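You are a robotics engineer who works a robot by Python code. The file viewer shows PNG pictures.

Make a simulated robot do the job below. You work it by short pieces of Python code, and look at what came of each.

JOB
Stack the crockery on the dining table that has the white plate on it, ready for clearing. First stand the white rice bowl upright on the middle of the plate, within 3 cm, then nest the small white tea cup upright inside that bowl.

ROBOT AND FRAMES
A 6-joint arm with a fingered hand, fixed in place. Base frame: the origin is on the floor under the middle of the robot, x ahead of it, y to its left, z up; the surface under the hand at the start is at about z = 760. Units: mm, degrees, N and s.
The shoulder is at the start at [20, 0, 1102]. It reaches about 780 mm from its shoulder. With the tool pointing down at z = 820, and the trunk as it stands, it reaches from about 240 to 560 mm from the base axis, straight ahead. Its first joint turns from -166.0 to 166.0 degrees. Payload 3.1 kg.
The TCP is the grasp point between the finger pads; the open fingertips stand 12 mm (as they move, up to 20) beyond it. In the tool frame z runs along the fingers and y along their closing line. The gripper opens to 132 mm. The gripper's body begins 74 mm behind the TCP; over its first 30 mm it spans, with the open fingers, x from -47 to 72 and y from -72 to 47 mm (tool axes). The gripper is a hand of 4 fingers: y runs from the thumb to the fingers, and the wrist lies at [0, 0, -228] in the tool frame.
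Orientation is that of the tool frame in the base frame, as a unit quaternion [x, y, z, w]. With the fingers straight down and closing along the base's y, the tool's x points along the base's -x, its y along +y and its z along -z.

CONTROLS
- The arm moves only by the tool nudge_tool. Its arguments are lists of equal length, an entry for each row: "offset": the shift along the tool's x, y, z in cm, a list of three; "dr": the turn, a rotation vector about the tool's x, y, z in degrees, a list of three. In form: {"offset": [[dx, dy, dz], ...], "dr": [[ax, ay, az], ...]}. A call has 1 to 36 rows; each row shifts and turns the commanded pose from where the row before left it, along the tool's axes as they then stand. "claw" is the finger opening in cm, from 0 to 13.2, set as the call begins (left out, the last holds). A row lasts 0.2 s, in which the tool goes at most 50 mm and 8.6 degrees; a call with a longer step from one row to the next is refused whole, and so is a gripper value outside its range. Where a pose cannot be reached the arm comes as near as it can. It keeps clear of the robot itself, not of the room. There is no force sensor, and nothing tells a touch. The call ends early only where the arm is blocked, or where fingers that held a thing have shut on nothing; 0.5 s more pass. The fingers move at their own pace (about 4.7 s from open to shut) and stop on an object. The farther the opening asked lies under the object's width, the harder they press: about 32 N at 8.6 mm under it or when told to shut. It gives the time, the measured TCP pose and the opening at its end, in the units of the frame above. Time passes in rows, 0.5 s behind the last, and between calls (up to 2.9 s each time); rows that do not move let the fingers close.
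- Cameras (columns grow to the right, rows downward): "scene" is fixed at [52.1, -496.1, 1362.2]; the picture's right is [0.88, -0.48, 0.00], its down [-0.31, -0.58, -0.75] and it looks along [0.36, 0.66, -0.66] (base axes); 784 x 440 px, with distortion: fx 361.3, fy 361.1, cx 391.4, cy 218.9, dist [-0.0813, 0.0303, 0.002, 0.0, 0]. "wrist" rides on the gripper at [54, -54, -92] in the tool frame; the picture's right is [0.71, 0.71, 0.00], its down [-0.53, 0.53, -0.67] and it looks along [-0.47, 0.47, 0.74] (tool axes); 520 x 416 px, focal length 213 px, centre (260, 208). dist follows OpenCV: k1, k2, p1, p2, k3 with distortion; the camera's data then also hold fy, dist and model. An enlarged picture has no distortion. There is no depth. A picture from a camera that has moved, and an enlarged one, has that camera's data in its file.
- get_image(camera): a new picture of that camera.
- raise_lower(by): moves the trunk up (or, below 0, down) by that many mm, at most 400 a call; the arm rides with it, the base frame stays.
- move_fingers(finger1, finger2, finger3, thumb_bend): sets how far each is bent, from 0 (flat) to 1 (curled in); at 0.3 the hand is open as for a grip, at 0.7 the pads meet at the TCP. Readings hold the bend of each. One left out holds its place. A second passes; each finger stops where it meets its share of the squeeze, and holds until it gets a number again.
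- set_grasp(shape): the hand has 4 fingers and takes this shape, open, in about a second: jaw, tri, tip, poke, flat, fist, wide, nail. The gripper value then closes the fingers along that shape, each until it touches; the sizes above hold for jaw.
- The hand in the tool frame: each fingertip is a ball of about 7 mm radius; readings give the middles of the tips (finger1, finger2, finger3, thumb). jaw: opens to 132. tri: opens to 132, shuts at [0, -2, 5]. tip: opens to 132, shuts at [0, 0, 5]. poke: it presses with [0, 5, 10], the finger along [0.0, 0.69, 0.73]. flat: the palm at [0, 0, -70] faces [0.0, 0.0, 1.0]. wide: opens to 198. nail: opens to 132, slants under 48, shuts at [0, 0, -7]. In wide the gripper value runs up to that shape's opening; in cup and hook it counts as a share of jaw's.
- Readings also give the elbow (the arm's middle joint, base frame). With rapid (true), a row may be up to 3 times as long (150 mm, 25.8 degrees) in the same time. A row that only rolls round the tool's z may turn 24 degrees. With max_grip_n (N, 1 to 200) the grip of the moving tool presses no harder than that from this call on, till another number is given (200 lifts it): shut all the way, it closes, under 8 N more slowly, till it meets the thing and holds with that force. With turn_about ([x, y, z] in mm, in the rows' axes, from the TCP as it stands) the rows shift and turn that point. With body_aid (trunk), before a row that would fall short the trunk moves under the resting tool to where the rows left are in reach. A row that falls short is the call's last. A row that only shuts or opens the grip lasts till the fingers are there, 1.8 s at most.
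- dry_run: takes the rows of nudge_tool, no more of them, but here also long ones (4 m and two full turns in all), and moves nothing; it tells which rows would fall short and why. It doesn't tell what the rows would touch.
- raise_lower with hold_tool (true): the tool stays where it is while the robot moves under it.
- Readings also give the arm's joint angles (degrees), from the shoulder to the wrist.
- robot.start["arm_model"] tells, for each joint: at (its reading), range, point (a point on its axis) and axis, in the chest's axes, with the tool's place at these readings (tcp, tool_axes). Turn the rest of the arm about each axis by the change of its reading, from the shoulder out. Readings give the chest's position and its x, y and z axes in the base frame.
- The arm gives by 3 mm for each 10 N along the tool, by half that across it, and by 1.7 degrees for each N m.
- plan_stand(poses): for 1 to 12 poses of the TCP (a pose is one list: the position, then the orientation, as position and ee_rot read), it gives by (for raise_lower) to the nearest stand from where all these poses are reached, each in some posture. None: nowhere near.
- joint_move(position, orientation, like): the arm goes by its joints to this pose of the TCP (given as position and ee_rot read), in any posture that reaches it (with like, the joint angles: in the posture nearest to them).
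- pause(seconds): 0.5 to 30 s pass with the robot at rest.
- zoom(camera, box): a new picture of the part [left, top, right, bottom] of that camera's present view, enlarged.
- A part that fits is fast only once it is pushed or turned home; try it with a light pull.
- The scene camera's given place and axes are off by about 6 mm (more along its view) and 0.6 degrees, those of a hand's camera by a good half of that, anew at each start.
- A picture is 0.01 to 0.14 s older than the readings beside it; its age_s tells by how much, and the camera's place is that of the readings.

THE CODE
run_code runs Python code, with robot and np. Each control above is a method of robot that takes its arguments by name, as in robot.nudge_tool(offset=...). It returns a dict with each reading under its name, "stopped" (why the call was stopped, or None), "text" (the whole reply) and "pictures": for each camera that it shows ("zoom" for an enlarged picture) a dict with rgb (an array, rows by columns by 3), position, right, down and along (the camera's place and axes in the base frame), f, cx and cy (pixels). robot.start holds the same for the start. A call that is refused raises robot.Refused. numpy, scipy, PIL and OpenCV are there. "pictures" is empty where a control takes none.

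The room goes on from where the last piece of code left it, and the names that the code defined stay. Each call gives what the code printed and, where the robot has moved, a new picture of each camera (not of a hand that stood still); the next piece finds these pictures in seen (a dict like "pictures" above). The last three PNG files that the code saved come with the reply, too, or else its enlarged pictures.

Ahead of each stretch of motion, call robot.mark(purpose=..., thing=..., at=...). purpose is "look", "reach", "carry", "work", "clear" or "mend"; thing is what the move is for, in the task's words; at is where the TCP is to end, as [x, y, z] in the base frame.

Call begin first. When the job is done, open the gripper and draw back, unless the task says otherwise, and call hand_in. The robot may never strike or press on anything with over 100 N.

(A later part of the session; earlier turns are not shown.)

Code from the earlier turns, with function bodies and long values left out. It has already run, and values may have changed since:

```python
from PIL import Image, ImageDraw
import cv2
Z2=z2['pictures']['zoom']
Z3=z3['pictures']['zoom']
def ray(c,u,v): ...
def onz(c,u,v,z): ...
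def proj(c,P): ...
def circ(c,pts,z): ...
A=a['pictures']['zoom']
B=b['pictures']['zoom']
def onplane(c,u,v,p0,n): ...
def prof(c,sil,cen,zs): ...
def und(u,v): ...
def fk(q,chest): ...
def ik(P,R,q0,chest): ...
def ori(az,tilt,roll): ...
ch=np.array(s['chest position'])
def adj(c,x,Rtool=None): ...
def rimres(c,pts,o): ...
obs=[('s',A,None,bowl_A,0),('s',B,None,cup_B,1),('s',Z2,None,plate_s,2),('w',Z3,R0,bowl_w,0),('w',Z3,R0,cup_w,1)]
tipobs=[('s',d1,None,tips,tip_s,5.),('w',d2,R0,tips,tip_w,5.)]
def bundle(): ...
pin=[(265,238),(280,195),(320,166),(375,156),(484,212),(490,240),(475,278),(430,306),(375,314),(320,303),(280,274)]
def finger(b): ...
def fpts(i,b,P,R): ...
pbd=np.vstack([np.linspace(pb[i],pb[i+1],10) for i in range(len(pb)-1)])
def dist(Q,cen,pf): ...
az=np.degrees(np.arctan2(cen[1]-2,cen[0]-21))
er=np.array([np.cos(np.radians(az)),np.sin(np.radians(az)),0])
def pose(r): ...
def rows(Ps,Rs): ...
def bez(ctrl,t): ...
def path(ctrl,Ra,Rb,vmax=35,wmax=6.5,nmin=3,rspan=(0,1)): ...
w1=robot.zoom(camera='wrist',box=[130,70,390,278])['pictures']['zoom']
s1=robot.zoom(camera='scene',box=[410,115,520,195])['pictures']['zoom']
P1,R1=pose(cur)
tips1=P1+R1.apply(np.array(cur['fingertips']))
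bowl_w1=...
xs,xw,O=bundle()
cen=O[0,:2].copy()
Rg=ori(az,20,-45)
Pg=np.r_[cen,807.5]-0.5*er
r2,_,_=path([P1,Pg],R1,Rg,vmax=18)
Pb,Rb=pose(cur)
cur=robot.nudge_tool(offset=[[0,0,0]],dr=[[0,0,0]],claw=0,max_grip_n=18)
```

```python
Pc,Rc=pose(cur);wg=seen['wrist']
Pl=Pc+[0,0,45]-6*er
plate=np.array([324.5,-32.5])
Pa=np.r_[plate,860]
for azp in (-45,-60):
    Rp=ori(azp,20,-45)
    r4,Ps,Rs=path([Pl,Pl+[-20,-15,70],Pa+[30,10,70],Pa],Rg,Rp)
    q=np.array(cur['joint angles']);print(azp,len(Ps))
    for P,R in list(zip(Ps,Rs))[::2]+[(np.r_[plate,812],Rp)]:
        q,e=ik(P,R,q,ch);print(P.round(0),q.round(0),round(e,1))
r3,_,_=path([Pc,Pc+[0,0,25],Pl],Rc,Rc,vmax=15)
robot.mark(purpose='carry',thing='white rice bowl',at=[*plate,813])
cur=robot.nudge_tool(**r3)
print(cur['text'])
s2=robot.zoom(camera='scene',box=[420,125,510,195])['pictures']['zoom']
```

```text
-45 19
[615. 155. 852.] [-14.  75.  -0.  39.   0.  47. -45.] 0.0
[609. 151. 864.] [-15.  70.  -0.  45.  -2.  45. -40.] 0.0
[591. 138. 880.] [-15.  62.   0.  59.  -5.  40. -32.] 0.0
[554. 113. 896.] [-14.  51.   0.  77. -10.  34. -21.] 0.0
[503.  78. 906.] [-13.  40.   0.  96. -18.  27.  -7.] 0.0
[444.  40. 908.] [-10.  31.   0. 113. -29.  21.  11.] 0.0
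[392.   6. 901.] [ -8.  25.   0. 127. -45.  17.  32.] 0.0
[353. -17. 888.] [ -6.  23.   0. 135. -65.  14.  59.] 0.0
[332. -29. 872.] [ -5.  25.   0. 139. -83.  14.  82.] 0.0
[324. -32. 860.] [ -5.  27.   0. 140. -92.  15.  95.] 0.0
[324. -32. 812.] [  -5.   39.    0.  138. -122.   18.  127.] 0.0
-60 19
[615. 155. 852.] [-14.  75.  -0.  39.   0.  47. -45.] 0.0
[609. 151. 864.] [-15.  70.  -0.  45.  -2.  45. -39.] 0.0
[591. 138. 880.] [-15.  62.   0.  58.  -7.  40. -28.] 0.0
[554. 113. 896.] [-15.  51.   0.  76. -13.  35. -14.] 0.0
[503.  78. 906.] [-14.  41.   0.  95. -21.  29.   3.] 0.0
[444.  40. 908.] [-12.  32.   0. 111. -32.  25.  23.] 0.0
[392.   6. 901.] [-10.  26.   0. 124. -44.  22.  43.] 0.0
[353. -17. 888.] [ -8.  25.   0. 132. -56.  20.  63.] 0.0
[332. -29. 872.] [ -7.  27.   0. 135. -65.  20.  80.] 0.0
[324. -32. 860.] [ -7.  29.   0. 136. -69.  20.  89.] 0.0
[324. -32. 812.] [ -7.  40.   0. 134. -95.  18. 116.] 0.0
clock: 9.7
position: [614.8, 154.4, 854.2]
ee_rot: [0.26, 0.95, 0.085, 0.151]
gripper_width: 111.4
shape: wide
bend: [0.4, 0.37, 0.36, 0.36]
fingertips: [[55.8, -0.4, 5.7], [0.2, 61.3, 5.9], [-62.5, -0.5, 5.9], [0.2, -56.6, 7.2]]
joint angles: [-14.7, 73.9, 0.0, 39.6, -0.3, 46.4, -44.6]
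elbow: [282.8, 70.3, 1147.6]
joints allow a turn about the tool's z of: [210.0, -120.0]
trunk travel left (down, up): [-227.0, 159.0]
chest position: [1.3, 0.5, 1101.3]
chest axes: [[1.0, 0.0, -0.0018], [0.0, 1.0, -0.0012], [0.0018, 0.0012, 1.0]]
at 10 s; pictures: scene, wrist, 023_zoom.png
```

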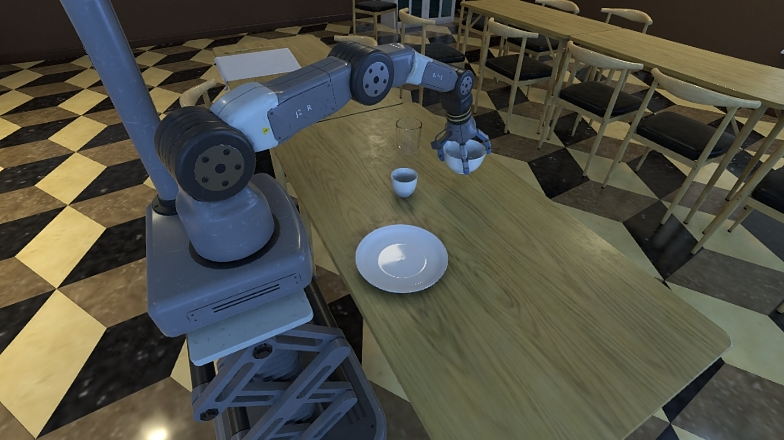

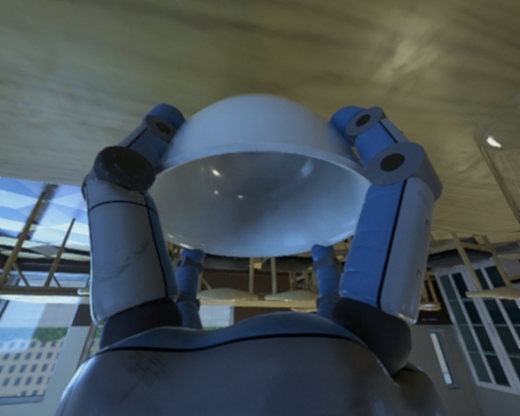

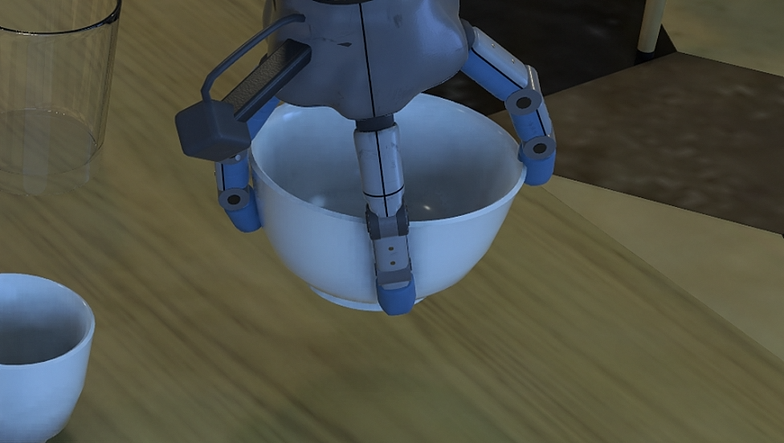

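```python
Pc,Rc=pose(cur)
Rp=ori(-60,20,-45);Pa=np.r_[plate,848]
r4,Ps,Rs=path([Pc,Pc+[-25,-25,55],Pa+[30,10,65],Pa],Rc,Rp,vmax=40)
t=robot.dry_run(**r4)['text'];print(len(Ps),t)
if t.startswith('every row'):
    robot.mark(purpose='carry',thing='white rice bowl',at=[*plate,813])
    cur=robot.nudge_tool(**r4)
    print(cur['text'])
    s3=robot.zoom(camera='scene',box=[335,195,475,300])['pictures']['zoom']
    w3=robot.zoom(camera='wrist',box=[90,0,430,272])['pictures']['zoom']
```

```text
17 every row is in reach
fingertips at the last pose, as now bent (base frame): [[342.0, 17.0, 826.0], [385.0, -48.0, 854.0], [310.0, -94.0, 854.0], [273.0, -23.0, 824.0]]
clock: 13.4
position: [326.8, -32.7, 844.3]
ee_rot: [0.779, 0.602, -0.023, 0.174]
gripper_width: 110.3
shape: wide
bend: [0.4, 0.37, 0.36, 0.36]
fingertips: [[55.8, -0.4, 5.7], [0.2, 61.3, 5.9], [-62.5, -0.5, 5.9], [-0.4, -57.8, 8.0]]
joint angles: [-7.2, 32.1, 0.0, 134.9, -75.6, 19.0, 95.4]
elbow: [193.4, 20.9, 1316.5]
joints allow a turn about the tool's z of: [70.0, -270.0]
trunk travel left (down, up): [-227.0, 159.0]
chest position: [0.7, 2.1, 1101.6]
chest axes: [[1.0, 0.0, -0.0012], [0.0, 1.0, -0.0008], [0.0012, 0.0008, 1.0]]
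at 13 s; pictures: scene, wrist, 027_zoom.png, 028_zoom.png
```

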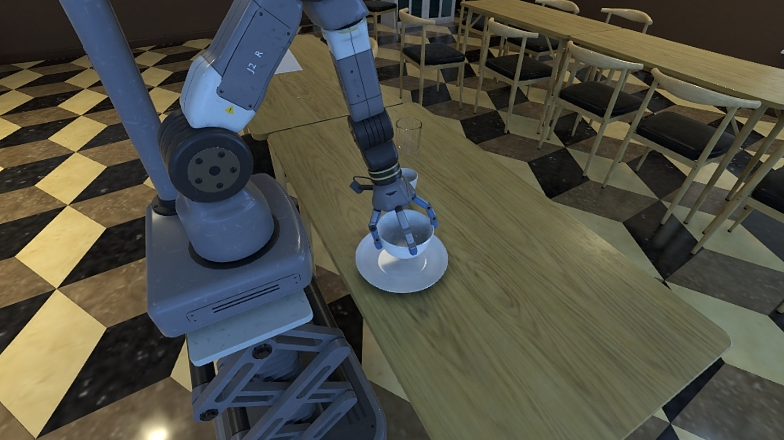

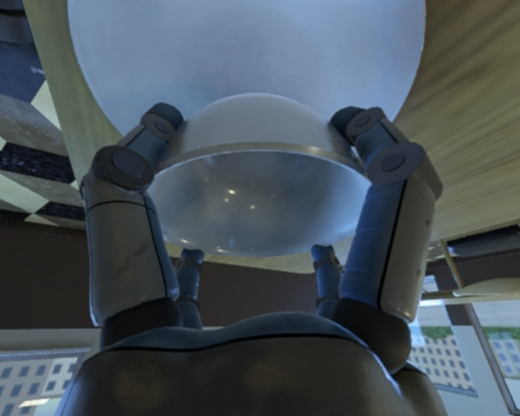

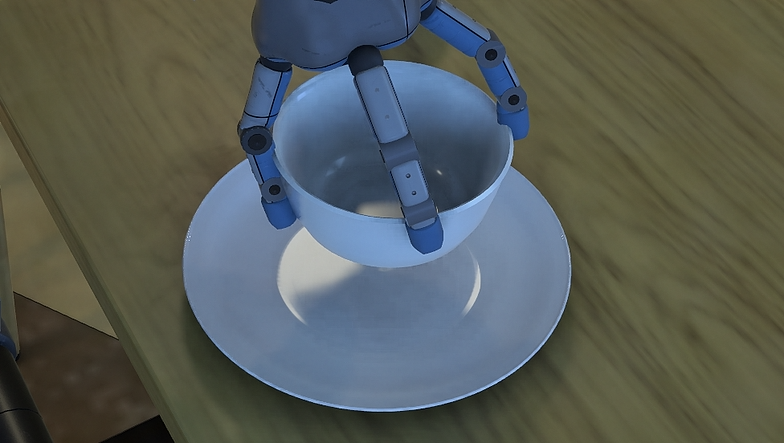

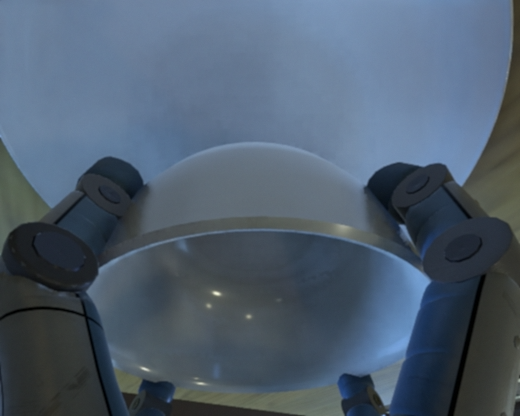

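```python
P3,R3=pose(cur);W=seen['wrist'];tips3=P3+R3.apply(np.array(cur['fingertips']))
im=W['rgb'].astype(float);bl=im[...,2]-im[...,0]
pts=[]
for v in range(4,120,12):
    row=im[v,:,2]
    if v>40:
        u0=60+np.argmax(np.gradient(bl[v])[60:125]);pts.append((u0,v))
    u1=385+np.argmin(np.gradient(row)[385:440]);pts.append((u1,v))
print(pts)
obs.append(('w',W,R3,pts,2))
tipobs.append(('s',s3,None,tips3[[1,2,3]],np.array([(515,126),(427,238),(282,214)]),4.))
xs,xw,O=bundle()
print(rimres(adj(W,xw,R3),pts,O[2]).round(1));print(proj(adj(s3,xs),tips3).round(1))
for z in (762,765,768,771): print(z,circ(adj(Z2,xs),pin,z),onz(adj(Z2,xs),376,229,z).round(1))
for z in (758,760,762,764): print(z,circ(adj(A,xs),[(305,360),(320,366),(335,371),(365,374),(400,370),(412,365)],z),circ(adj(B,xs),[(328,357),(350,367),(380,371),(410,366),(430,357)],z))
# held bowl rim
hb=[(290,94),(320,74),(395,61),(440,69),(480,91),(513,150),(503,180),(475,205),(385,223),(345,217),(305,196),(283,172)]
for z in (855,858,861,864):print(z,circ(adj(s3,xs),hb,z))
print(P3+R3.apply(Rb.inv().apply(O[0,:3]-Pb)),R3.apply(Rb.inv().apply([0,0,1])))
```

```text
[(np.int64(425), 4), (np.int64(425), 16), (np.int64(425), 28), (np.int64(424), 40), (np.int64(74), 52), (np.int64(421), 52), (np.int64(78), 64), (np.int64(419), 64), (np.int64(83), 76), (np.int64(415), 76), (np.int64(89), 88), (np.int64(410), 88), (np.int64(95), 100), (np.int64(404), 100), (np.int64(103), 112), (np.int64(398), 112)]
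cams [-3.55  3.86 -6.15 -0.14 -0.39  0.45  0.73 -0.12  1.09  0.19  0.29  0.12]
[[620.6 156.1 821.9  58.5]
 [447.7 180.4 818.2  35.4]
 [320.2 -34.8 781.9  99.2]]
[[1.  0.7 0.8 0.3]
 [0.9 1.1 1.2 0.3]
 [0.6 0.9 1.1 0.4]] 20.766654942997974
[ 0.3  0.1  0.2  0.2  0.4 -0.3  0.2 -0.1 -0.  -0.4 -0.4 -0.8 -0.2 -1.2
 -0.5 -1. ]
[[367.5 117.4]
 [509.3 125.9]
 [423.2 236.4]
 [283.6 214. ]]
762 (array([324.4, -31.2]), np.float64(52.0), np.float64(1.21)) [324.4 -29.5 762. ]
765 (array([323. , -33.5]), np.float64(51.7), np.float64(1.21)) [323.  -31.8 765. ]
768 (array([321.6, -35.8]), np.float64(51.5), np.float64(1.2)) [321.6 -34.1 768. ]
771 (array([320.2, -38.2]), np.float64(51.2), np.float64(1.19)) [320.2 -36.5 771. ]
758 (array([623.6, 160.3]), np.float64(29.1), np.float64(0.14)) (array([449. , 183.9]), np.float64(19.8), np.float64(0.09))
760 (array([621.7, 158.1]), np.float64(29.0), np.float64(0.14)) (array([447.6, 181.7]), np.float64(19.8), np.float64(0.09))
762 (array([619.8, 155.9]), np.float64(28.9), np.float64(0.14)) (array([446.3, 179.4]), np.float64(19.7), np.float64(0.09))
764 (array([617.9, 153.7]), np.float64(28.8), np.float64(0.14)) (array([444.9, 177.2]), np.float64(19.6), np.float64(0.09))
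855 (array([329.6, -29.4]), np.float64(58.4), np.float64(0.67))
858 (array([327.9, -32.2]), np.float64(58.1), np.float64(0.66))
861 (array([326.2, -35. ]), np.float64(57.7), np.float64(0.66))
864 (array([324.6, -37.7]), np.float64(57.4), np.float64(0.66))
[326.57232429 -32.29010718 859.68704629] [0.00563564 0.00179496 0.99998251]
at 13 s; pictures: none, as the robot has not moved
```

```python
plate=np.array([321,-34.5]);Pd=np.r_[plate,812]
r5,_,_=path([P3,np.r_[plate,830],Pd],R3,Rp,vmax=9)
robot.mark(purpose='carry',thing='white rice bowl',at=Pd.tolist())
cur=robot.nudge_tool(**r5)
print(cur['text'])
s4=robot.zoom(camera='scene',box=[335,195,475,300])['pictures']['zoom']
w4=robot.zoom(camera='wrist',box=[90,0,430,272])['pictures']['zoom']
```

```text
clock: 14.9
position: [320.1, -35.0, 814.2]
ee_rot: [0.783, 0.597, -0.021, 0.171]
gripper_width: 110.3
shape: wide
bend: [0.4, 0.37, 0.36, 0.36]
fingertips: [[55.8, -0.4, 5.7], [0.2, 61.3, 5.9], [-62.5, -0.5, 5.9], [-0.4, -57.8, 8.0]]
joint angles: [-6.8, 39.1, 0.0, 134.8, -96.7, 18.2, 117.9]
elbow: [218.2, 26.0, 1293.3]
joints allow a turn about the tool's z of: [50.0, -290.0]
trunk travel left (down, up): [-227.0, 159.0]
chest position: [0.6, 2.1, 1101.6]
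chest axes: [[1.0, 0.0, -0.0011], [0.0, 1.0, -0.0008], [0.0011, 0.0008, 1.0]]
at 15 s; pictures: scene, wrist, 031_zoom.png, 032_zoom.png
```

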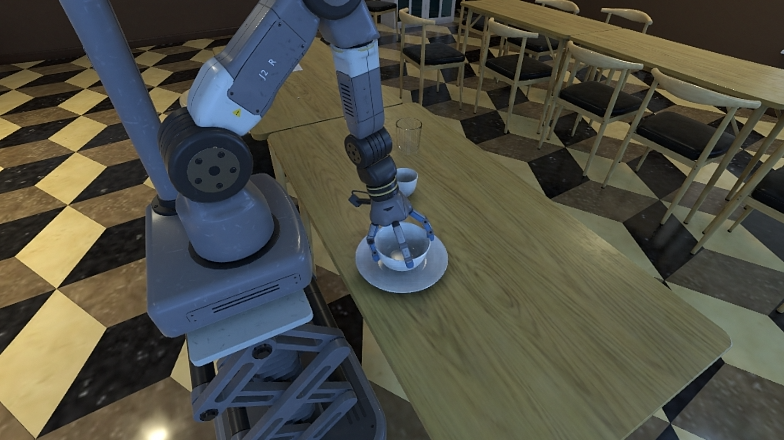

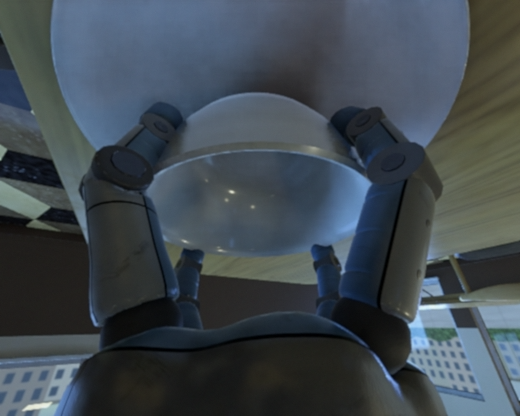

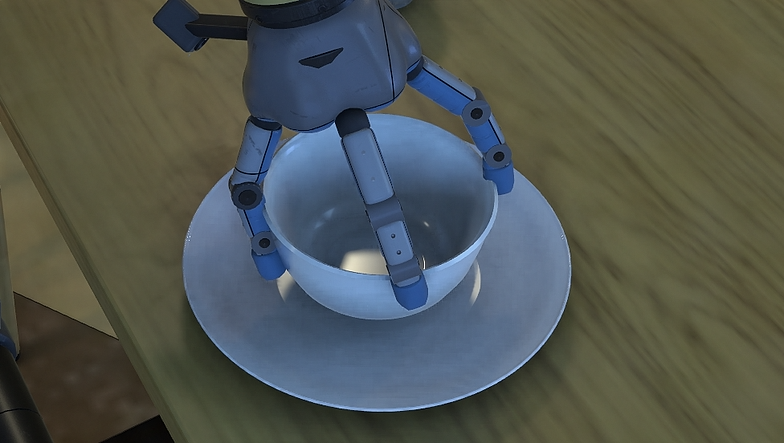

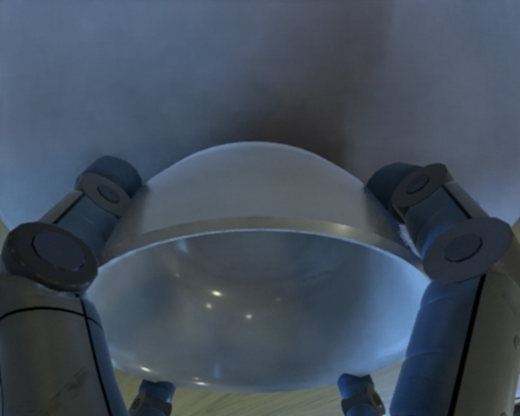

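```python
Pc,Rc=pose(cur)
robot.mark(purpose='carry',thing='white rice bowl',at=(Pc-[0,0,3]).tolist())
cur=robot.nudge_tool(**rows([Pc,Pc-[0,0,1.8],Pc-[0,0,3]],[Rc]*3))
print(cur['text'])
s5=robot.zoom(camera='scene',box=[335,195,475,300])['pictures']['zoom']
w5=robot.zoom(camera='wrist',box=[90,0,430,272])['pictures']['zoom']
def shift(a,b,box):
    l,t,r,bo=box;f=lambda x:cv2.cvtColor(x['rgb'][t:bo,l:r],cv2.COLOR_RGB2GRAY).astype(np.float32)
    M=np.eye(2,3,dtype=np.float32);_,M=cv2.findTransformECC(f(a),f(b),M,cv2.MOTION_TRANSLATION);return M[:,2].round(2)
print(shift(w3,w4,(150,200,380,260)),shift(w4,w5,(150,200,380,260)),shift(s4,s5,(290,240,380,325)),shift(s4,s5,(250,10,420,100)))
```

```text
clock: 15.8
position: [320.2, -34.2, 812.6]
ee_rot: [0.784, 0.596, -0.02, 0.172]
gripper_width: 110.6
shape: wide
bend: [0.4, 0.37, 0.36, 0.36]
fingertips: [[55.8, -0.4, 5.7], [0.1, 60.3, 6.1], [-62.5, -0.5, 5.9], [-0.4, -57.8, 8.0]]
joint angles: [-6.8, 39.4, 0.0, 134.7, -98.0, 18.3, 119.3]
elbow: [219.8, 21.1, 1292.6]
joints allow a turn about the tool's z of: [50.0, -290.0]
trunk travel left (down, up): [-227.0, 159.0]
chest position: [0.2, 0.2, 1101.3]
chest axes: [[1.0, 0.0, -0.0005], [0.0, 1.0, -0.0009], [0.0005, 0.0009, 1.0]]
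[-0.99 -0.02] [-0.56  1.64] [-0.07  0.66] [-0.37  2.02]
at 16 s; pictures: scene, wrist, 035_zoom.png, 036_zoom.png
```

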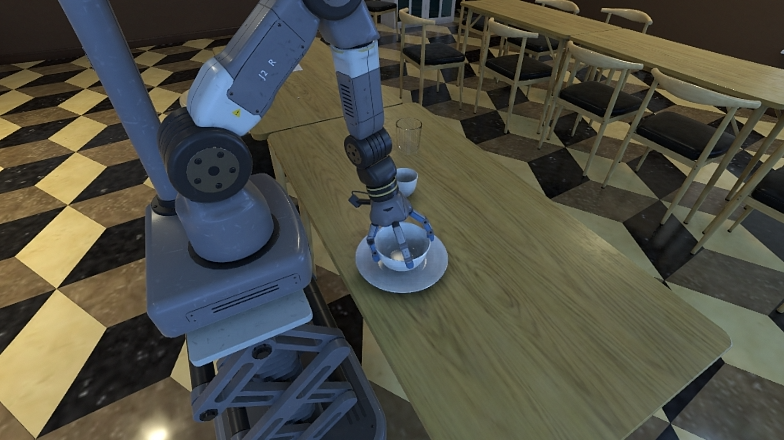

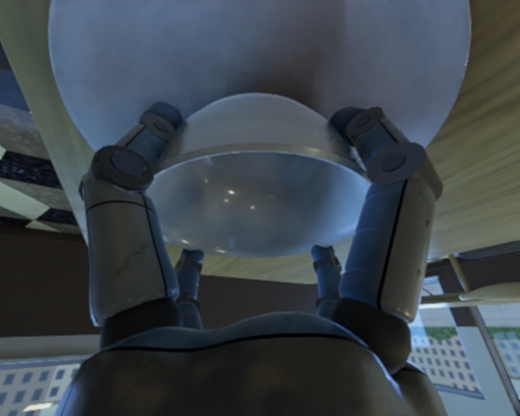

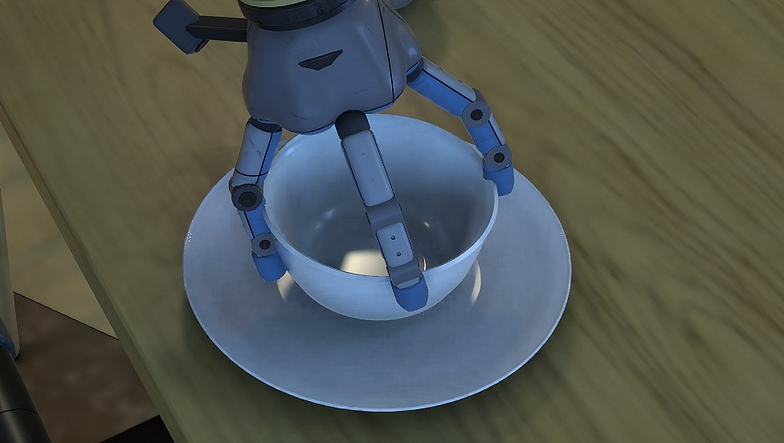

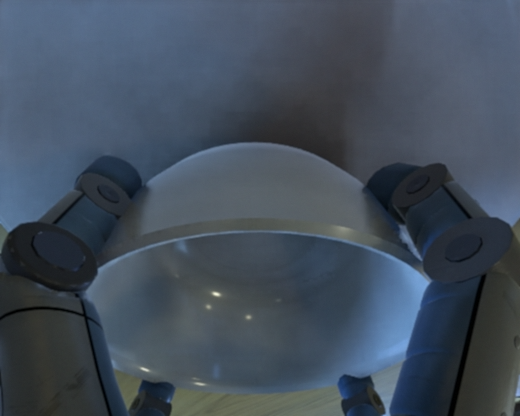

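```python
Pc,Rc=pose(cur);Pset,Rset=Pc.copy(),Rc
bc=Pc+Rc.apply(Rb.inv().apply(O[0,:3]-Pb));print('bowl rim centre',bc)
cup=O[1,:2].copy();Rcup=ori(-60,0,-45);Ppc=np.r_[cup,880]
r6,Ps,Rs=path([Pc,Pc-135*Rc.apply([0,0,1])+[5,-15,0],Ppc+[-50,-80,60],Ppc],Rc,Rcup,vmax=35,rspan=(0.1,0.95))
pf=pbd+[0,bc[2]+0.5-819];q=np.array(cur['joint angles']);mins=[]
for P,R in zip(Ps,Rs):
    q,e=ik(P,R,q,ch);g=[round(dist(fpts(i,0.235,P,R),bc[:2],pf)[0],1) for i in range(4)];mins.append(min(g))
    print(P.round(0),q.round(0),np.array(g))
t=robot.dry_run(**r6)['text'];print(t)
if t.startswith('every row') and min(mins)>2.5:
    robot.mark(purpose='clear',thing='white rice bowl',at=Pc.tolist())
    cur=robot.nudge_tool(offset=[[0,0,0]],dr=[[0,0,0]],claw=15.4)
    print(cur['text'])
    if cur['gripper_width']>146:
        robot.mark(purpose='reach',thing='small white tea cup',at=[*cup.round(1),823])
        cur=robot.nudge_tool(**r6)
        print(cur['text'])
        s6=robot.zoom(camera='scene',box=[335,195,475,300])['pictures']['zoom']
        w6=robot.zoom(camera='wrist',box=[170,50,350,194])['pictures']['zoom']
        s7=robot.zoom(camera='scene',box=[355,130,455,205])['pictures']['zoom']
```

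```text
bowl rim centre [319.90680814 -33.91242054 827.98870945]
[320. -34. 813.] [ -7.  40.  -0. 135. -98.  18. 119.] [ 6.3 13.  12.6  6.1]
[318. -31. 828.] [ -8.  36.  -0. 136. -90.  18. 112.] [13.1 20.7 19.9 12.6]
[318. -24. 849.] [ -9.  31.   0. 137. -76.  19.  98.] [24.  37.3 34.7 19.2]
[321. -12. 871.] [-10.  26.   0. 136. -55.  20.  78.] [43.6 57.6 53.4 31.2]
[329.   5. 892.] [-11.  23.   0. 132. -38.  24.  62.] [71.7 78.  73.  50.6]
[341.  27. 907.] [-13.  22.   0. 127. -26.  29.  51.] [102.4  97.8  92.4  70. ]
[358.  52. 916.] [-15.  24.   0. 120. -18.  34.  46.] [133.6 117.6  98.5  88.2]
[378.  80. 919.] [-17.  27.   0. 113. -12.  39.  42.] [164.4 138.4  91.3 106.2]
[397. 107. 915.] [-19.  32.   0. 104.  -8.  42.  40.] [193.6 159.9  88.2 124.7]
[416. 133. 907.] [-20.  38.   0.  96.  -5.  45.  38.] [218.7 180.9  91.9 143.2]
[430. 154. 897.] [-21.  43.   0.  89.  -2.  48.  37.] [232.4 199.5 100.3 160.1]
[441. 170. 887.] [-22.  47.   0.  83.   0.  50.  37.] [242.8 214.2 109.7 173.6]
[448. 180. 880.] [-23.  50.   0.  79.   0.  51.  38.] [249.6 223.8 117.2 182.2]
every row is in reach
fingertips at the last pose, as now bent (base frame): [[461.0, 234.0, 872.0], [505.0, 165.0, 871.0], [431.0, 119.0, 871.0], [390.0, 195.0, 870.0]]
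clock: 17.5
position: [320.0, -35.4, 810.7]
ee_rot: [0.784, 0.597, -0.02, 0.171]
gripper_width: 152.8
shape: wide
bend: [0.19, 0.2, 0.2, 0.1]
fingertips: [[84.2, -0.2, -0.7], [-0.6, 84.9, -0.9], [-84.7, 0.6, -2.3], [0.2, -84.2, -0.9]]
joint angles: [-6.7, 39.9, 0.0, 134.5, -98.2, 18.2, 119.3]
elbow: [219.8, 23.3, 1293.1]
joints allow a turn about the tool's z of: [50.0, -290.0]
trunk travel left (down, up): [-227.0, 159.0]
chest position: [0.7, 0.7, 1101.8]
chest axes: [[1.0, 0.0, -0.001], [0.0, 1.0, -0.0008], [0.001, 0.0008, 1.0]]
clock: 20.2
position: [447.9, 179.9, 877.4]
ee_rot: [0.793, 0.609, 0.0, -0.002]
gripper_width: 153.0
shape: wide
bend: [0.19, 0.2, 0.2, 0.09]
fingertips: [[84.2, -0.2, -0.7], [-0.6, 84.9, -0.9], [-84.7, 0.6, -2.3], [0.2, -84.2, -0.9]]
joint angles: [-22.6, 50.0, 0.0, 79.6, 0.4, 50.4, 37.3]
elbow: [232.0, 92.7, 1255.4]
joints allow a turn about the tool's z of: [130.0, -210.0]
trunk travel left (down, up): [-227.0, 159.0]
chest position: [1.5, 0.9, 1101.8]
chest axes: [[1.0, 0.0, -0.0014], [0.0, 1.0, -0.0014], [0.0014, 0.0014, 1.0]]
at 20 s; pictures: scene, wrist, 041_zoom.png, 042_zoom.png, 043_zoom.png
```

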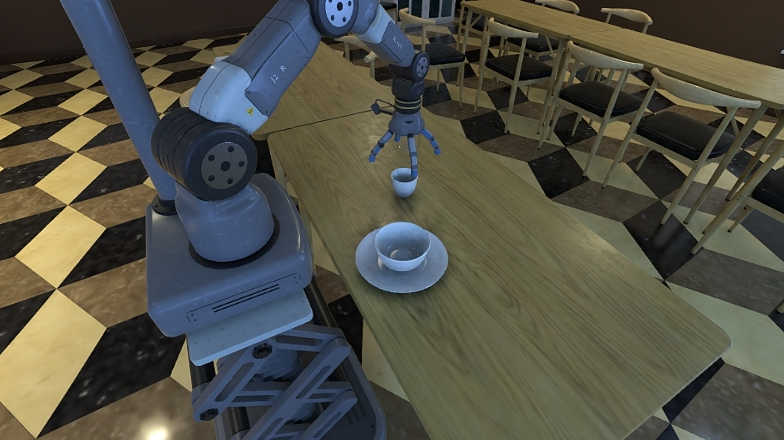

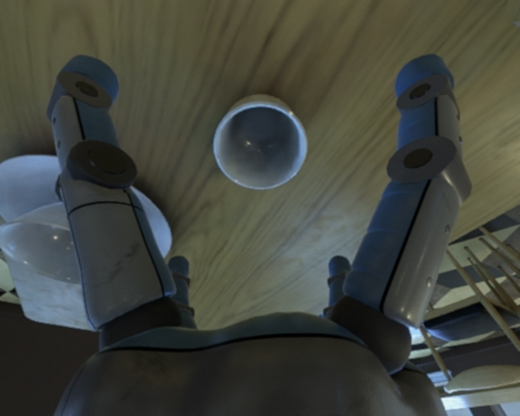

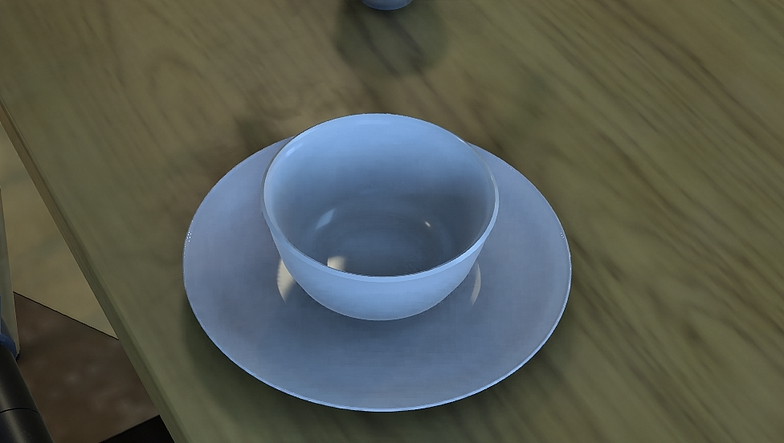

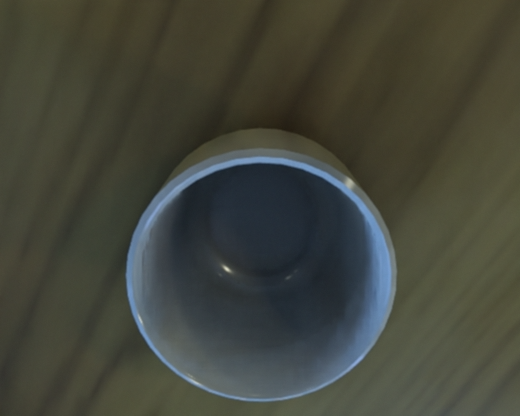

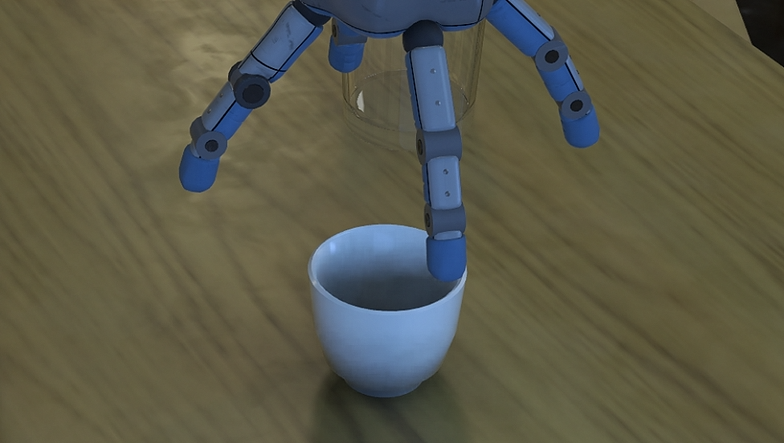

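```python
P6,R6=pose(cur)
cup_w6=[(126,280),(135,232),(165,185),(210,157),(260,148),(310,156),(355,183),(387,230),(397,280),(385,330),(350,373),(305,396),(260,402),(210,395),(165,367),(135,325)]
for z in (815,818,821): print(z,circ(adj(w6,xw,R6),cup_w6,z))
bowl_s6=[(263,195),(275,157),(315,125),(380,113),(440,126),(483,160),(499,200),(487,240),(445,270),(385,283),(320,270),(277,237)]
for z in (826,829,832): print(z,circ(adj(s6,xs),bowl_s6,z))
cc_,rr_,_=circ(adj(w6,xw,R6),cup_w6,818.2)
if np.linalg.norm(cc_-cup)<3 and abs(rr_-35.4)<1:
    cup=(cup+cc_)/2;Pcg=np.r_[cup,822]
    r7,_,_=path([P6,Pcg],R6,Rcup,vmax=10)
    robot.mark(purpose='reach',thing='small white tea cup',at=Pcg.round(1).tolist())
    cur=robot.nudge_tool(**r7,claw=9.0)
    print(cur['text'])
    if cur['stopped'] is None and np.linalg.norm(pose(cur)[0]-Pcg)<3:
        cur=robot.nudge_tool(offset=[[0,0,0]],dr=[[0,0,0]],claw=0,max_grip_n=12)
        print(cur['text'])
    s7=robot.zoom(camera='scene',box=[355,130,455,205])['pictures']['zoom']
    w7=robot.zoom(camera='wrist',box=[140,90,380,282])['pictures']['zoom']
```

```text
815 (array([448.4, 178.9]), np.float64(36.7), np.float64(0.24))
818 (array([447.6, 180.2]), np.float64(36.0), np.float64(0.23))
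821 (array([446.8, 181.5]), np.float64(35.2), np.float64(0.23))
826 (array([320.9, -35.1]), np.float64(58.8), np.float64(0.51))
829 (array([319.4, -37.7]), np.float64(58.5), np.float64(0.51))
832 (array([317.8, -40.2]), np.float64(58.1), np.float64(0.51))
clock: 22.2
position: [445.6, 181.7, 822.6]
ee_rot: [0.793, 0.609, 0.0, -0.002]
gripper_width: 89.8
shape: wide
bend: [0.43, 0.43, 0.43, 0.43]
fingertips: [[52.1, -0.4, 6.6], [0.1, 52.0, 5.2], [-50.8, -0.3, 6.2], [-0.1, -51.9, 6.6]]
joint angles: [-22.8, 57.1, 0.0, 78.9, 0.4, 43.9, 37.4]
elbow: [249.9, 96.0, 1225.8]
joints allow a turn about the tool's z of: [130.0, -210.0]
trunk travel left (down, up): [-227.0, 159.0]
chest position: [1.5, 0.8, 1101.8]
chest axes: [[1.0, 0.0, -0.0014], [0.0, 1.0, -0.0013], [0.0014, 0.0013, 1.0]]
clock: 24.2
position: [445.7, 181.6, 822.5]
ee_rot: [0.793, 0.609, 0.001, -0.001]
gripper_width: 64.7
shape: wide
bend: [0.5, 0.5, 0.51, 0.5]
fingertips: [[38.6, -0.4, 4.9], [0.4, 38.3, 4.9], [-38.2, 0.0, 5.1], [-0.6, -38.6, 5.2]]
joint angles: [-22.8, 57.1, 0.0, 78.9, 0.4, 43.8, 37.4]
elbow: [248.9, 98.9, 1223.1]
joints allow a turn about the tool's z of: [130.0, -210.0]
trunk travel left (down, up): [-227.0, 159.0]
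chest position: [1.6, 0.8, 1101.8]
chest axes: [[1.0, 0.0, -0.0014], [0.0, 1.0, -0.0013], [0.0014, 0.0013, 1.0]]
at 24 s; pictures: scene, wrist, 047_zoom.png, 048_zoom.png
```

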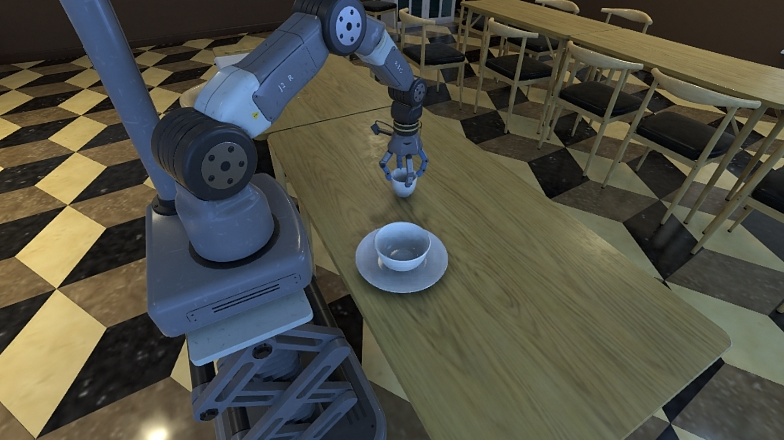

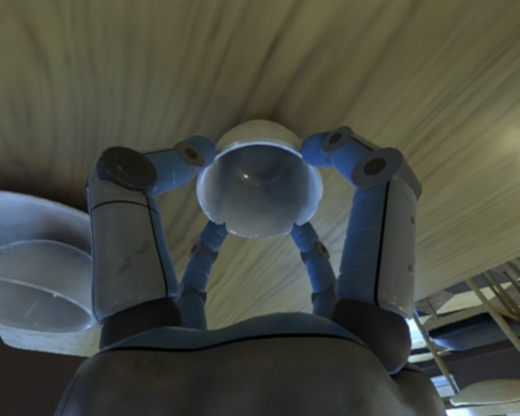

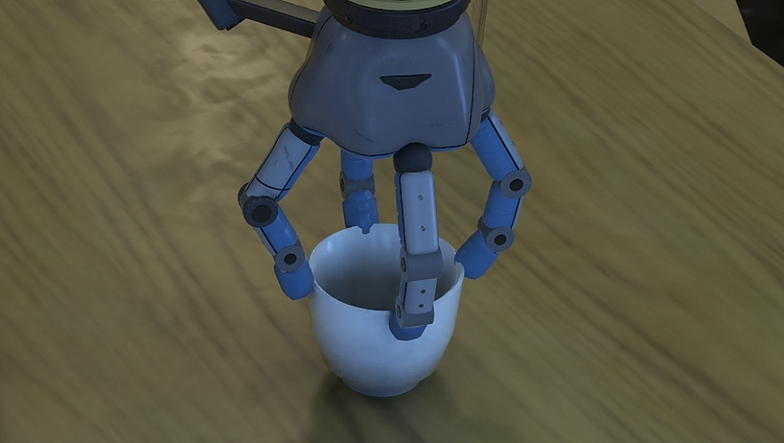

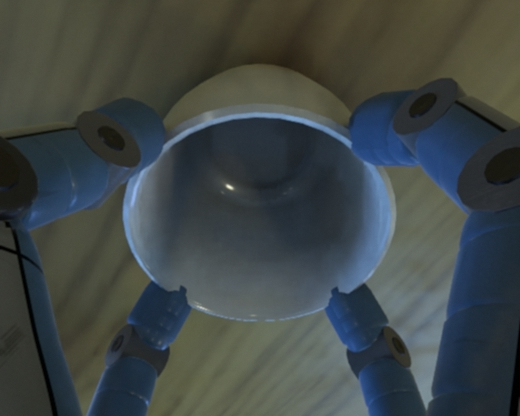

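```python
P7,R7=pose(cur)
cup_w7=[(122,215),(127,182),(185,122),(220,108),(260,103),(300,108),(335,121),(390,180),(396,215),(388,250),(368,279),(300,316),(260,322),(215,316),(148,276),(130,248)]
for z in (816,818,820,822): print(z,circ(adj(w7,xw,R7),cup_w7,z))
t7=P7+R7.apply(np.array(cur['fingertips']));print(t7.round(1),proj(adj(w7,xw,R7),t7).round(),proj(adj(s7,xs),t7).round())
s8=robot.zoom(camera='scene',box=[378,158,432,202])['pictures']['zoom']
```

```text
816 (array([447.6, 178.1]), np.float64(36.8), np.float64(0.13))
818 (array([446.8, 179.5]), np.float64(36.1), np.float64(0.13))
820 (array([446. , 180.9]), np.float64(35.3), np.float64(0.12))
822 (array([445.2, 182.3]), np.float64(34.6), np.float64(0.12))
[[455.3 219.  817.7]
 [482.8 172.1 817.6]
 [435.8 144.7 817.3]
 [408.3 191.  817.3]] [[379. 129.]
 [350. 295.]
 [171. 296.]
 [138. 131.]] [[361. 223.]
 [465. 259.]
 [404. 320.]
 [298. 282.]]
at 24 s; pictures: 050_zoom.png
```

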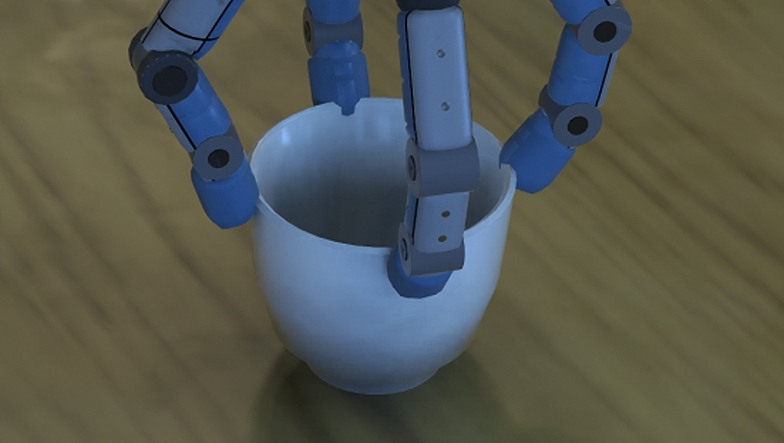

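```python
bowl=np.array([320.2,-35.2])
robot.mark(purpose='carry',thing='small white tea cup',at=[*bowl,838])
r8,_,_=path([P7,P7+[0,0,18]],R7,R7,vmax=8)
cur=robot.nudge_tool(**r8)
print(cur['text'])
w8=robot.zoom(camera='wrist',box=[140,90,380,282])['pictures']['zoom']
s8=robot.zoom(camera='scene',box=[355,130,455,205])['pictures']['zoom']
print(shift(w7,w8,(200,95,320,135)))
```

```text
clock: 25.1
position: [446.3, 180.3, 840.6]
ee_rot: [0.793, 0.609, 0.001, -0.002]
gripper_width: 64.6
shape: wide
bend: [0.5, 0.5, 0.51, 0.5]
fingertips: [[38.6, -0.4, 4.9], [0.4, 38.3, 4.9], [-38.2, 0.0, 5.1], [-0.5, -38.3, 5.1]]
joint angles: [-22.8, 54.5, 0.0, 79.6, 0.4, 45.7, 37.4]
elbow: [243.2, 94.2, 1234.1]
joints allow a turn about the tool's z of: [130.0, -210.0]
trunk travel left (down, up): [-227.0, 159.0]
chest position: [1.5, 0.8, 1101.8]
chest axes: [[1.0, 0.0, -0.0014], [0.0, 1.0, -0.0013], [0.0014, 0.0013, 1.0]]
[ 0.03 -0.03]
at 25 s; pictures: scene, wrist, 052_zoom.png, 053_zoom.png
```

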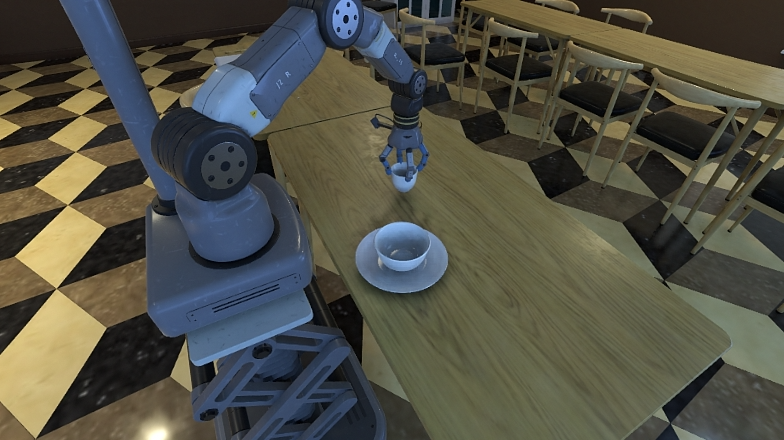

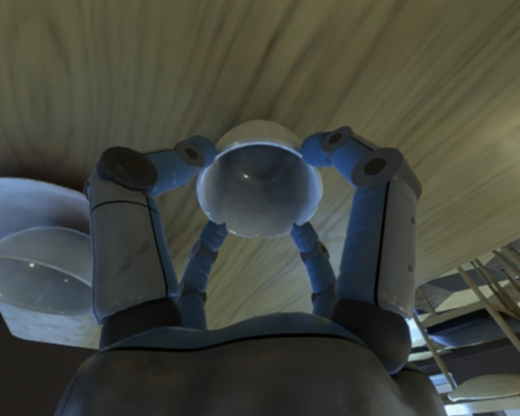

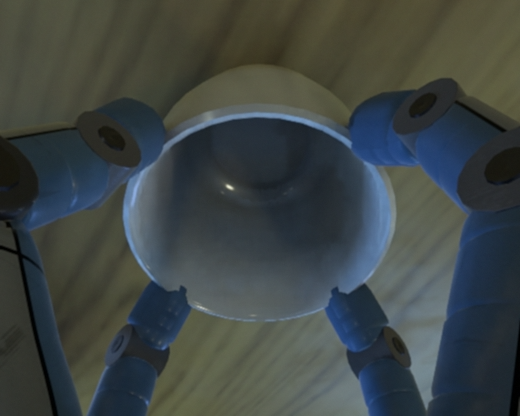

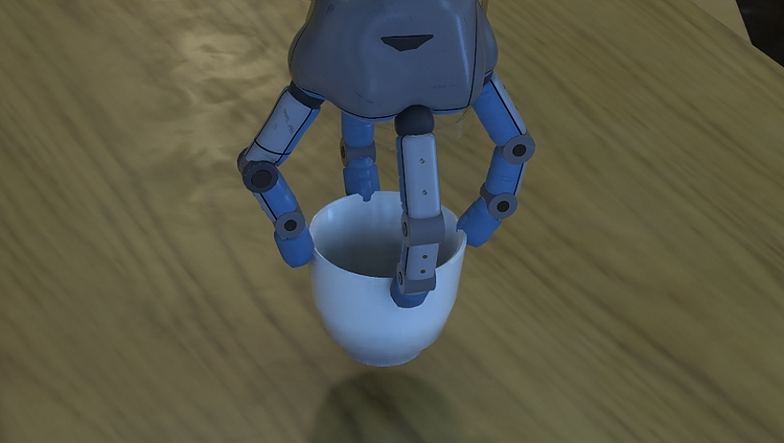

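```python
Pc,Rc=pose(cur);Pa=np.r_[bowl,880]
r9,Ps,Rs=path([Pc,Pc+[-5,-10,85],Pa+[5,8,85],Pa],Rc,Rcup,vmax=28)
print([(round(np.linalg.norm(P[:2]-bowl)),round(P[2]-61.5)) for P in Ps])
ok=all(P[2]-61.5>842 for P in Ps if 20<np.linalg.norm(P[:2]-bowl)<105)
t=robot.dry_run(**r9)['text'];print(ok,t)
if ok and t.startswith('every row'):
    robot.mark(purpose='carry',thing='small white tea cup',at=[*bowl,838])
    cur=robot.nudge_tool(**r9)
    print(cur['text'])
    w9=robot.zoom(camera='wrist',box=[140,90,380,282])['pictures']['zoom']
    w9b=robot.zoom(camera='wrist',box=[140,50,380,242])['pictures']['zoom']
    s9=robot.zoom(camera='scene',box=[345,190,465,280])['pictures']['zoom']
    print(shift(w8,w9,(200,95,320,135)))
```

```text
[(250, 779), (248, 785), (245, 794), (239, 805), (229, 816), (215, 828), (197, 839), (175, 849), (150, 857), (124, 863), (98, 865), (73, 866), (52, 863), (33, 857), (20, 850), (10, 842), (4, 833), (1, 825), (0, 818)]
True every row is in reach
fingertips at the last pose, as now bent (base frame): [[331.0, 2.0, 875.0], [359.0, -45.0, 875.0], [311.0, -72.0, 876.0], [284.0, -26.0, 875.0]]
clock: 29.2
position: [321.7, -35.6, 881.3]
ee_rot: [0.793, 0.609, -0.001, 0.003]
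gripper_width: 64.5
shape: wide
bend: [0.5, 0.51, 0.51, 0.5]
fingertips: [[38.6, -0.4, 4.9], [0.4, 38.3, 4.9], [-38.2, 0.0, 5.1], [0.4, -39.3, 4.1]]
joint angles: [6.6, 25.5, 0.0, 127.3, -0.7, 27.0, 8.8]
elbow: [169.6, -17.0, 1336.7]
joints allow a turn about the tool's z of: [160.0, -180.0]
trunk travel left (down, up): [-227.0, 159.0]
chest position: [0.4, 1.5, 1101.2]
chest axes: [[1.0, 0.0, -0.001], [0.0, 1.0, -0.0006], [0.001, 0.0006, 1.0]]
[ 0.38 -0.15]
at 29 s; pictures: scene, wrist, 057_zoom.png, 058_zoom.png, 059_zoom.png
```

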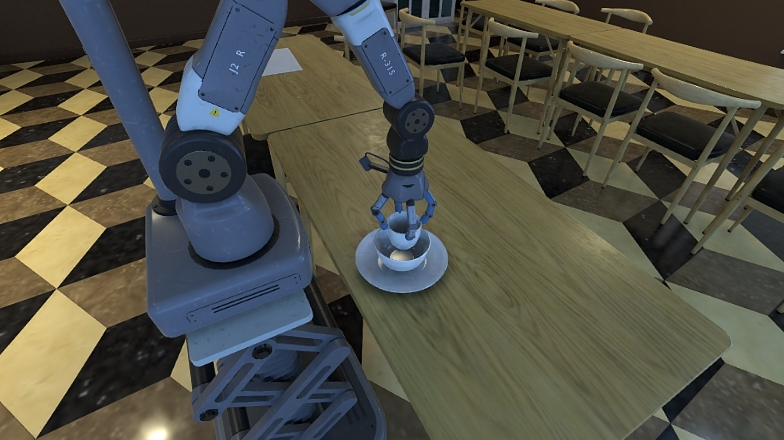

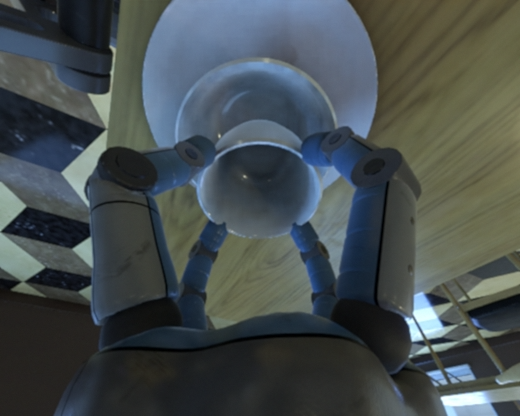

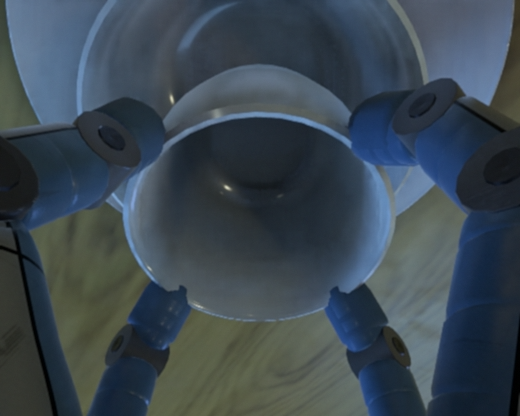

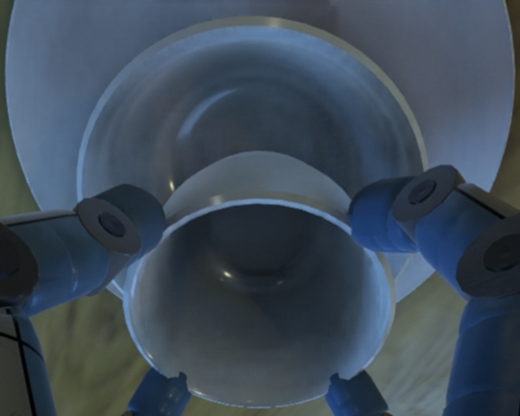

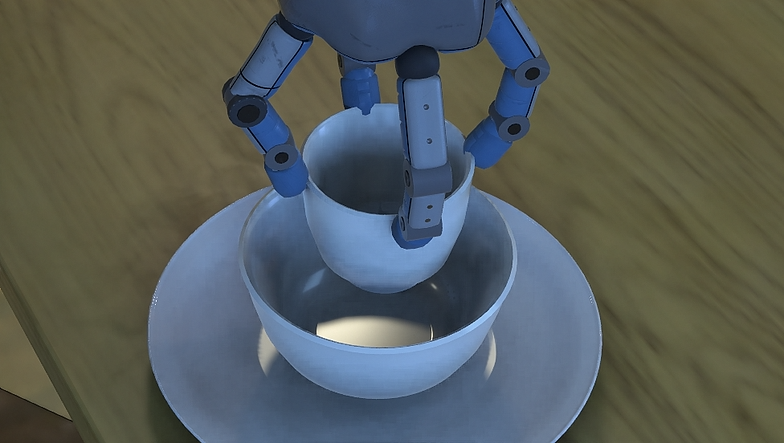

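```python
P9,R9=pose(cur)
bw9=[(77,185),(85,130),(112,80),(160,40),(210,21),(260,16),(310,24),(360,52),(400,92),(422,138),(428,165),(110,288)]
for z in (826,828,830,832): print(z,circ(adj(w9b,xw,R9),bw9,z))
def enh(c,box,k):
    l,t,r,b_=box;g=cv2.cvtColor(c['rgb'],cv2.COLOR_RGB2GRAY).astype(np.float32)
    g=cv2.GaussianBlur(g,(0,0),1.3)-cv2.GaussianBlur(g,(0,0),9)
    return cv2.resize(np.clip(128+g[t:b_,l:r]*22,0,255).astype(np.uint8),None,fx=k,fy=k,interpolation=cv2.INTER_CUBIC)
Image.fromarray(enh(w9b,(140,60,380,220),3)).save('e1.png')
Image.fromarray(enh(s6,(280,170,480,290),4)).save('e2.png')
Image.fromarray(enh(Z3,(40,210,240,390),3)).save('e3.png')
```

```text
826 (array([318.4, -36.6]), np.float64(59.6), np.float64(0.47))
828 (array([317.9, -35.6]), np.float64(58.7), np.float64(0.47))
830 (array([317.4, -34.7]), np.float64(57.9), np.float64(0.46))
832 (array([316.9, -33.8]), np.float64(57.1), np.float64(0.45))
at 29 s; pictures: e1.png, e2.png, e3.png
```

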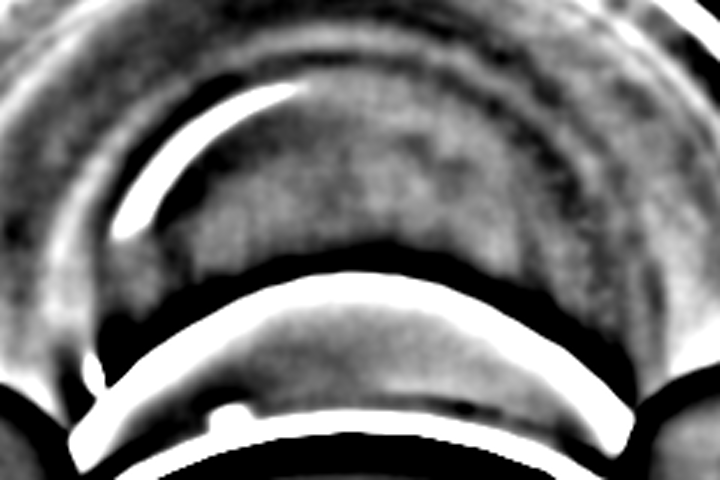

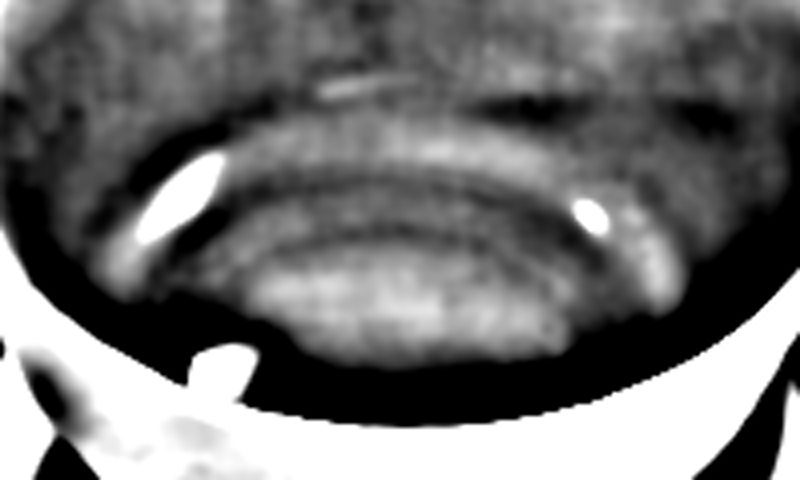

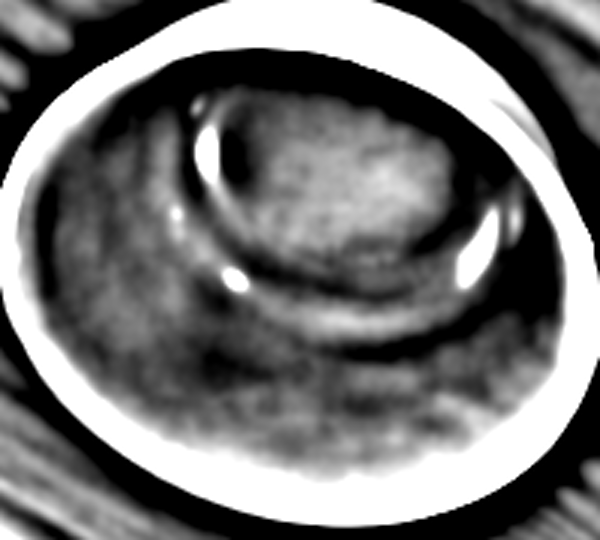

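```python
bowl=np.array([318.3,-35.2]);Pd=np.r_[bowl,838.5]
r10,_,_=path([P9,np.r_[bowl,862],Pd],R9,Rcup,vmax=10)
robot.mark(purpose='carry',thing='small white tea cup',at=Pd.tolist())
cur=robot.nudge_tool(**r10)
print(cur['text'])
w10=robot.zoom(camera='wrist',box=[140,90,380,282])['pictures']['zoom']
s10=robot.zoom(camera='scene',box=[355,210,450,280])['pictures']['zoom']
print(shift(w9,w10,(200,95,320,135)))
```

```text
clock: 30.9
position: [318.1, -35.1, 838.0]
ee_rot: [0.793, 0.61, 0.0, -0.003]
gripper_width: 64.5
shape: wide
bend: [0.5, 0.51, 0.51, 0.5]
fingertips: [[38.6, -0.4, 4.9], [0.4, 38.3, 4.9], [-38.2, 0.0, 5.1], [0.4, -39.3, 4.1]]
joint angles: [7.1, 33.7, 0.0, 127.4, 0.8, 19.1, 7.0]
elbow: [198.8, -22.7, 1312.5]
joints allow a turn about the tool's z of: [160.0, -180.0]
trunk travel left (down, up): [-227.0, 159.0]
chest position: [0.5, 1.5, 1101.2]
chest axes: [[1.0, 0.0, -0.0011], [0.0, 1.0, -0.0006], [0.0011, 0.0006, 1.0]]
[0.15 0.07]
at 31 s; pictures: scene, wrist, 062_zoom.png, 063_zoom.png
```

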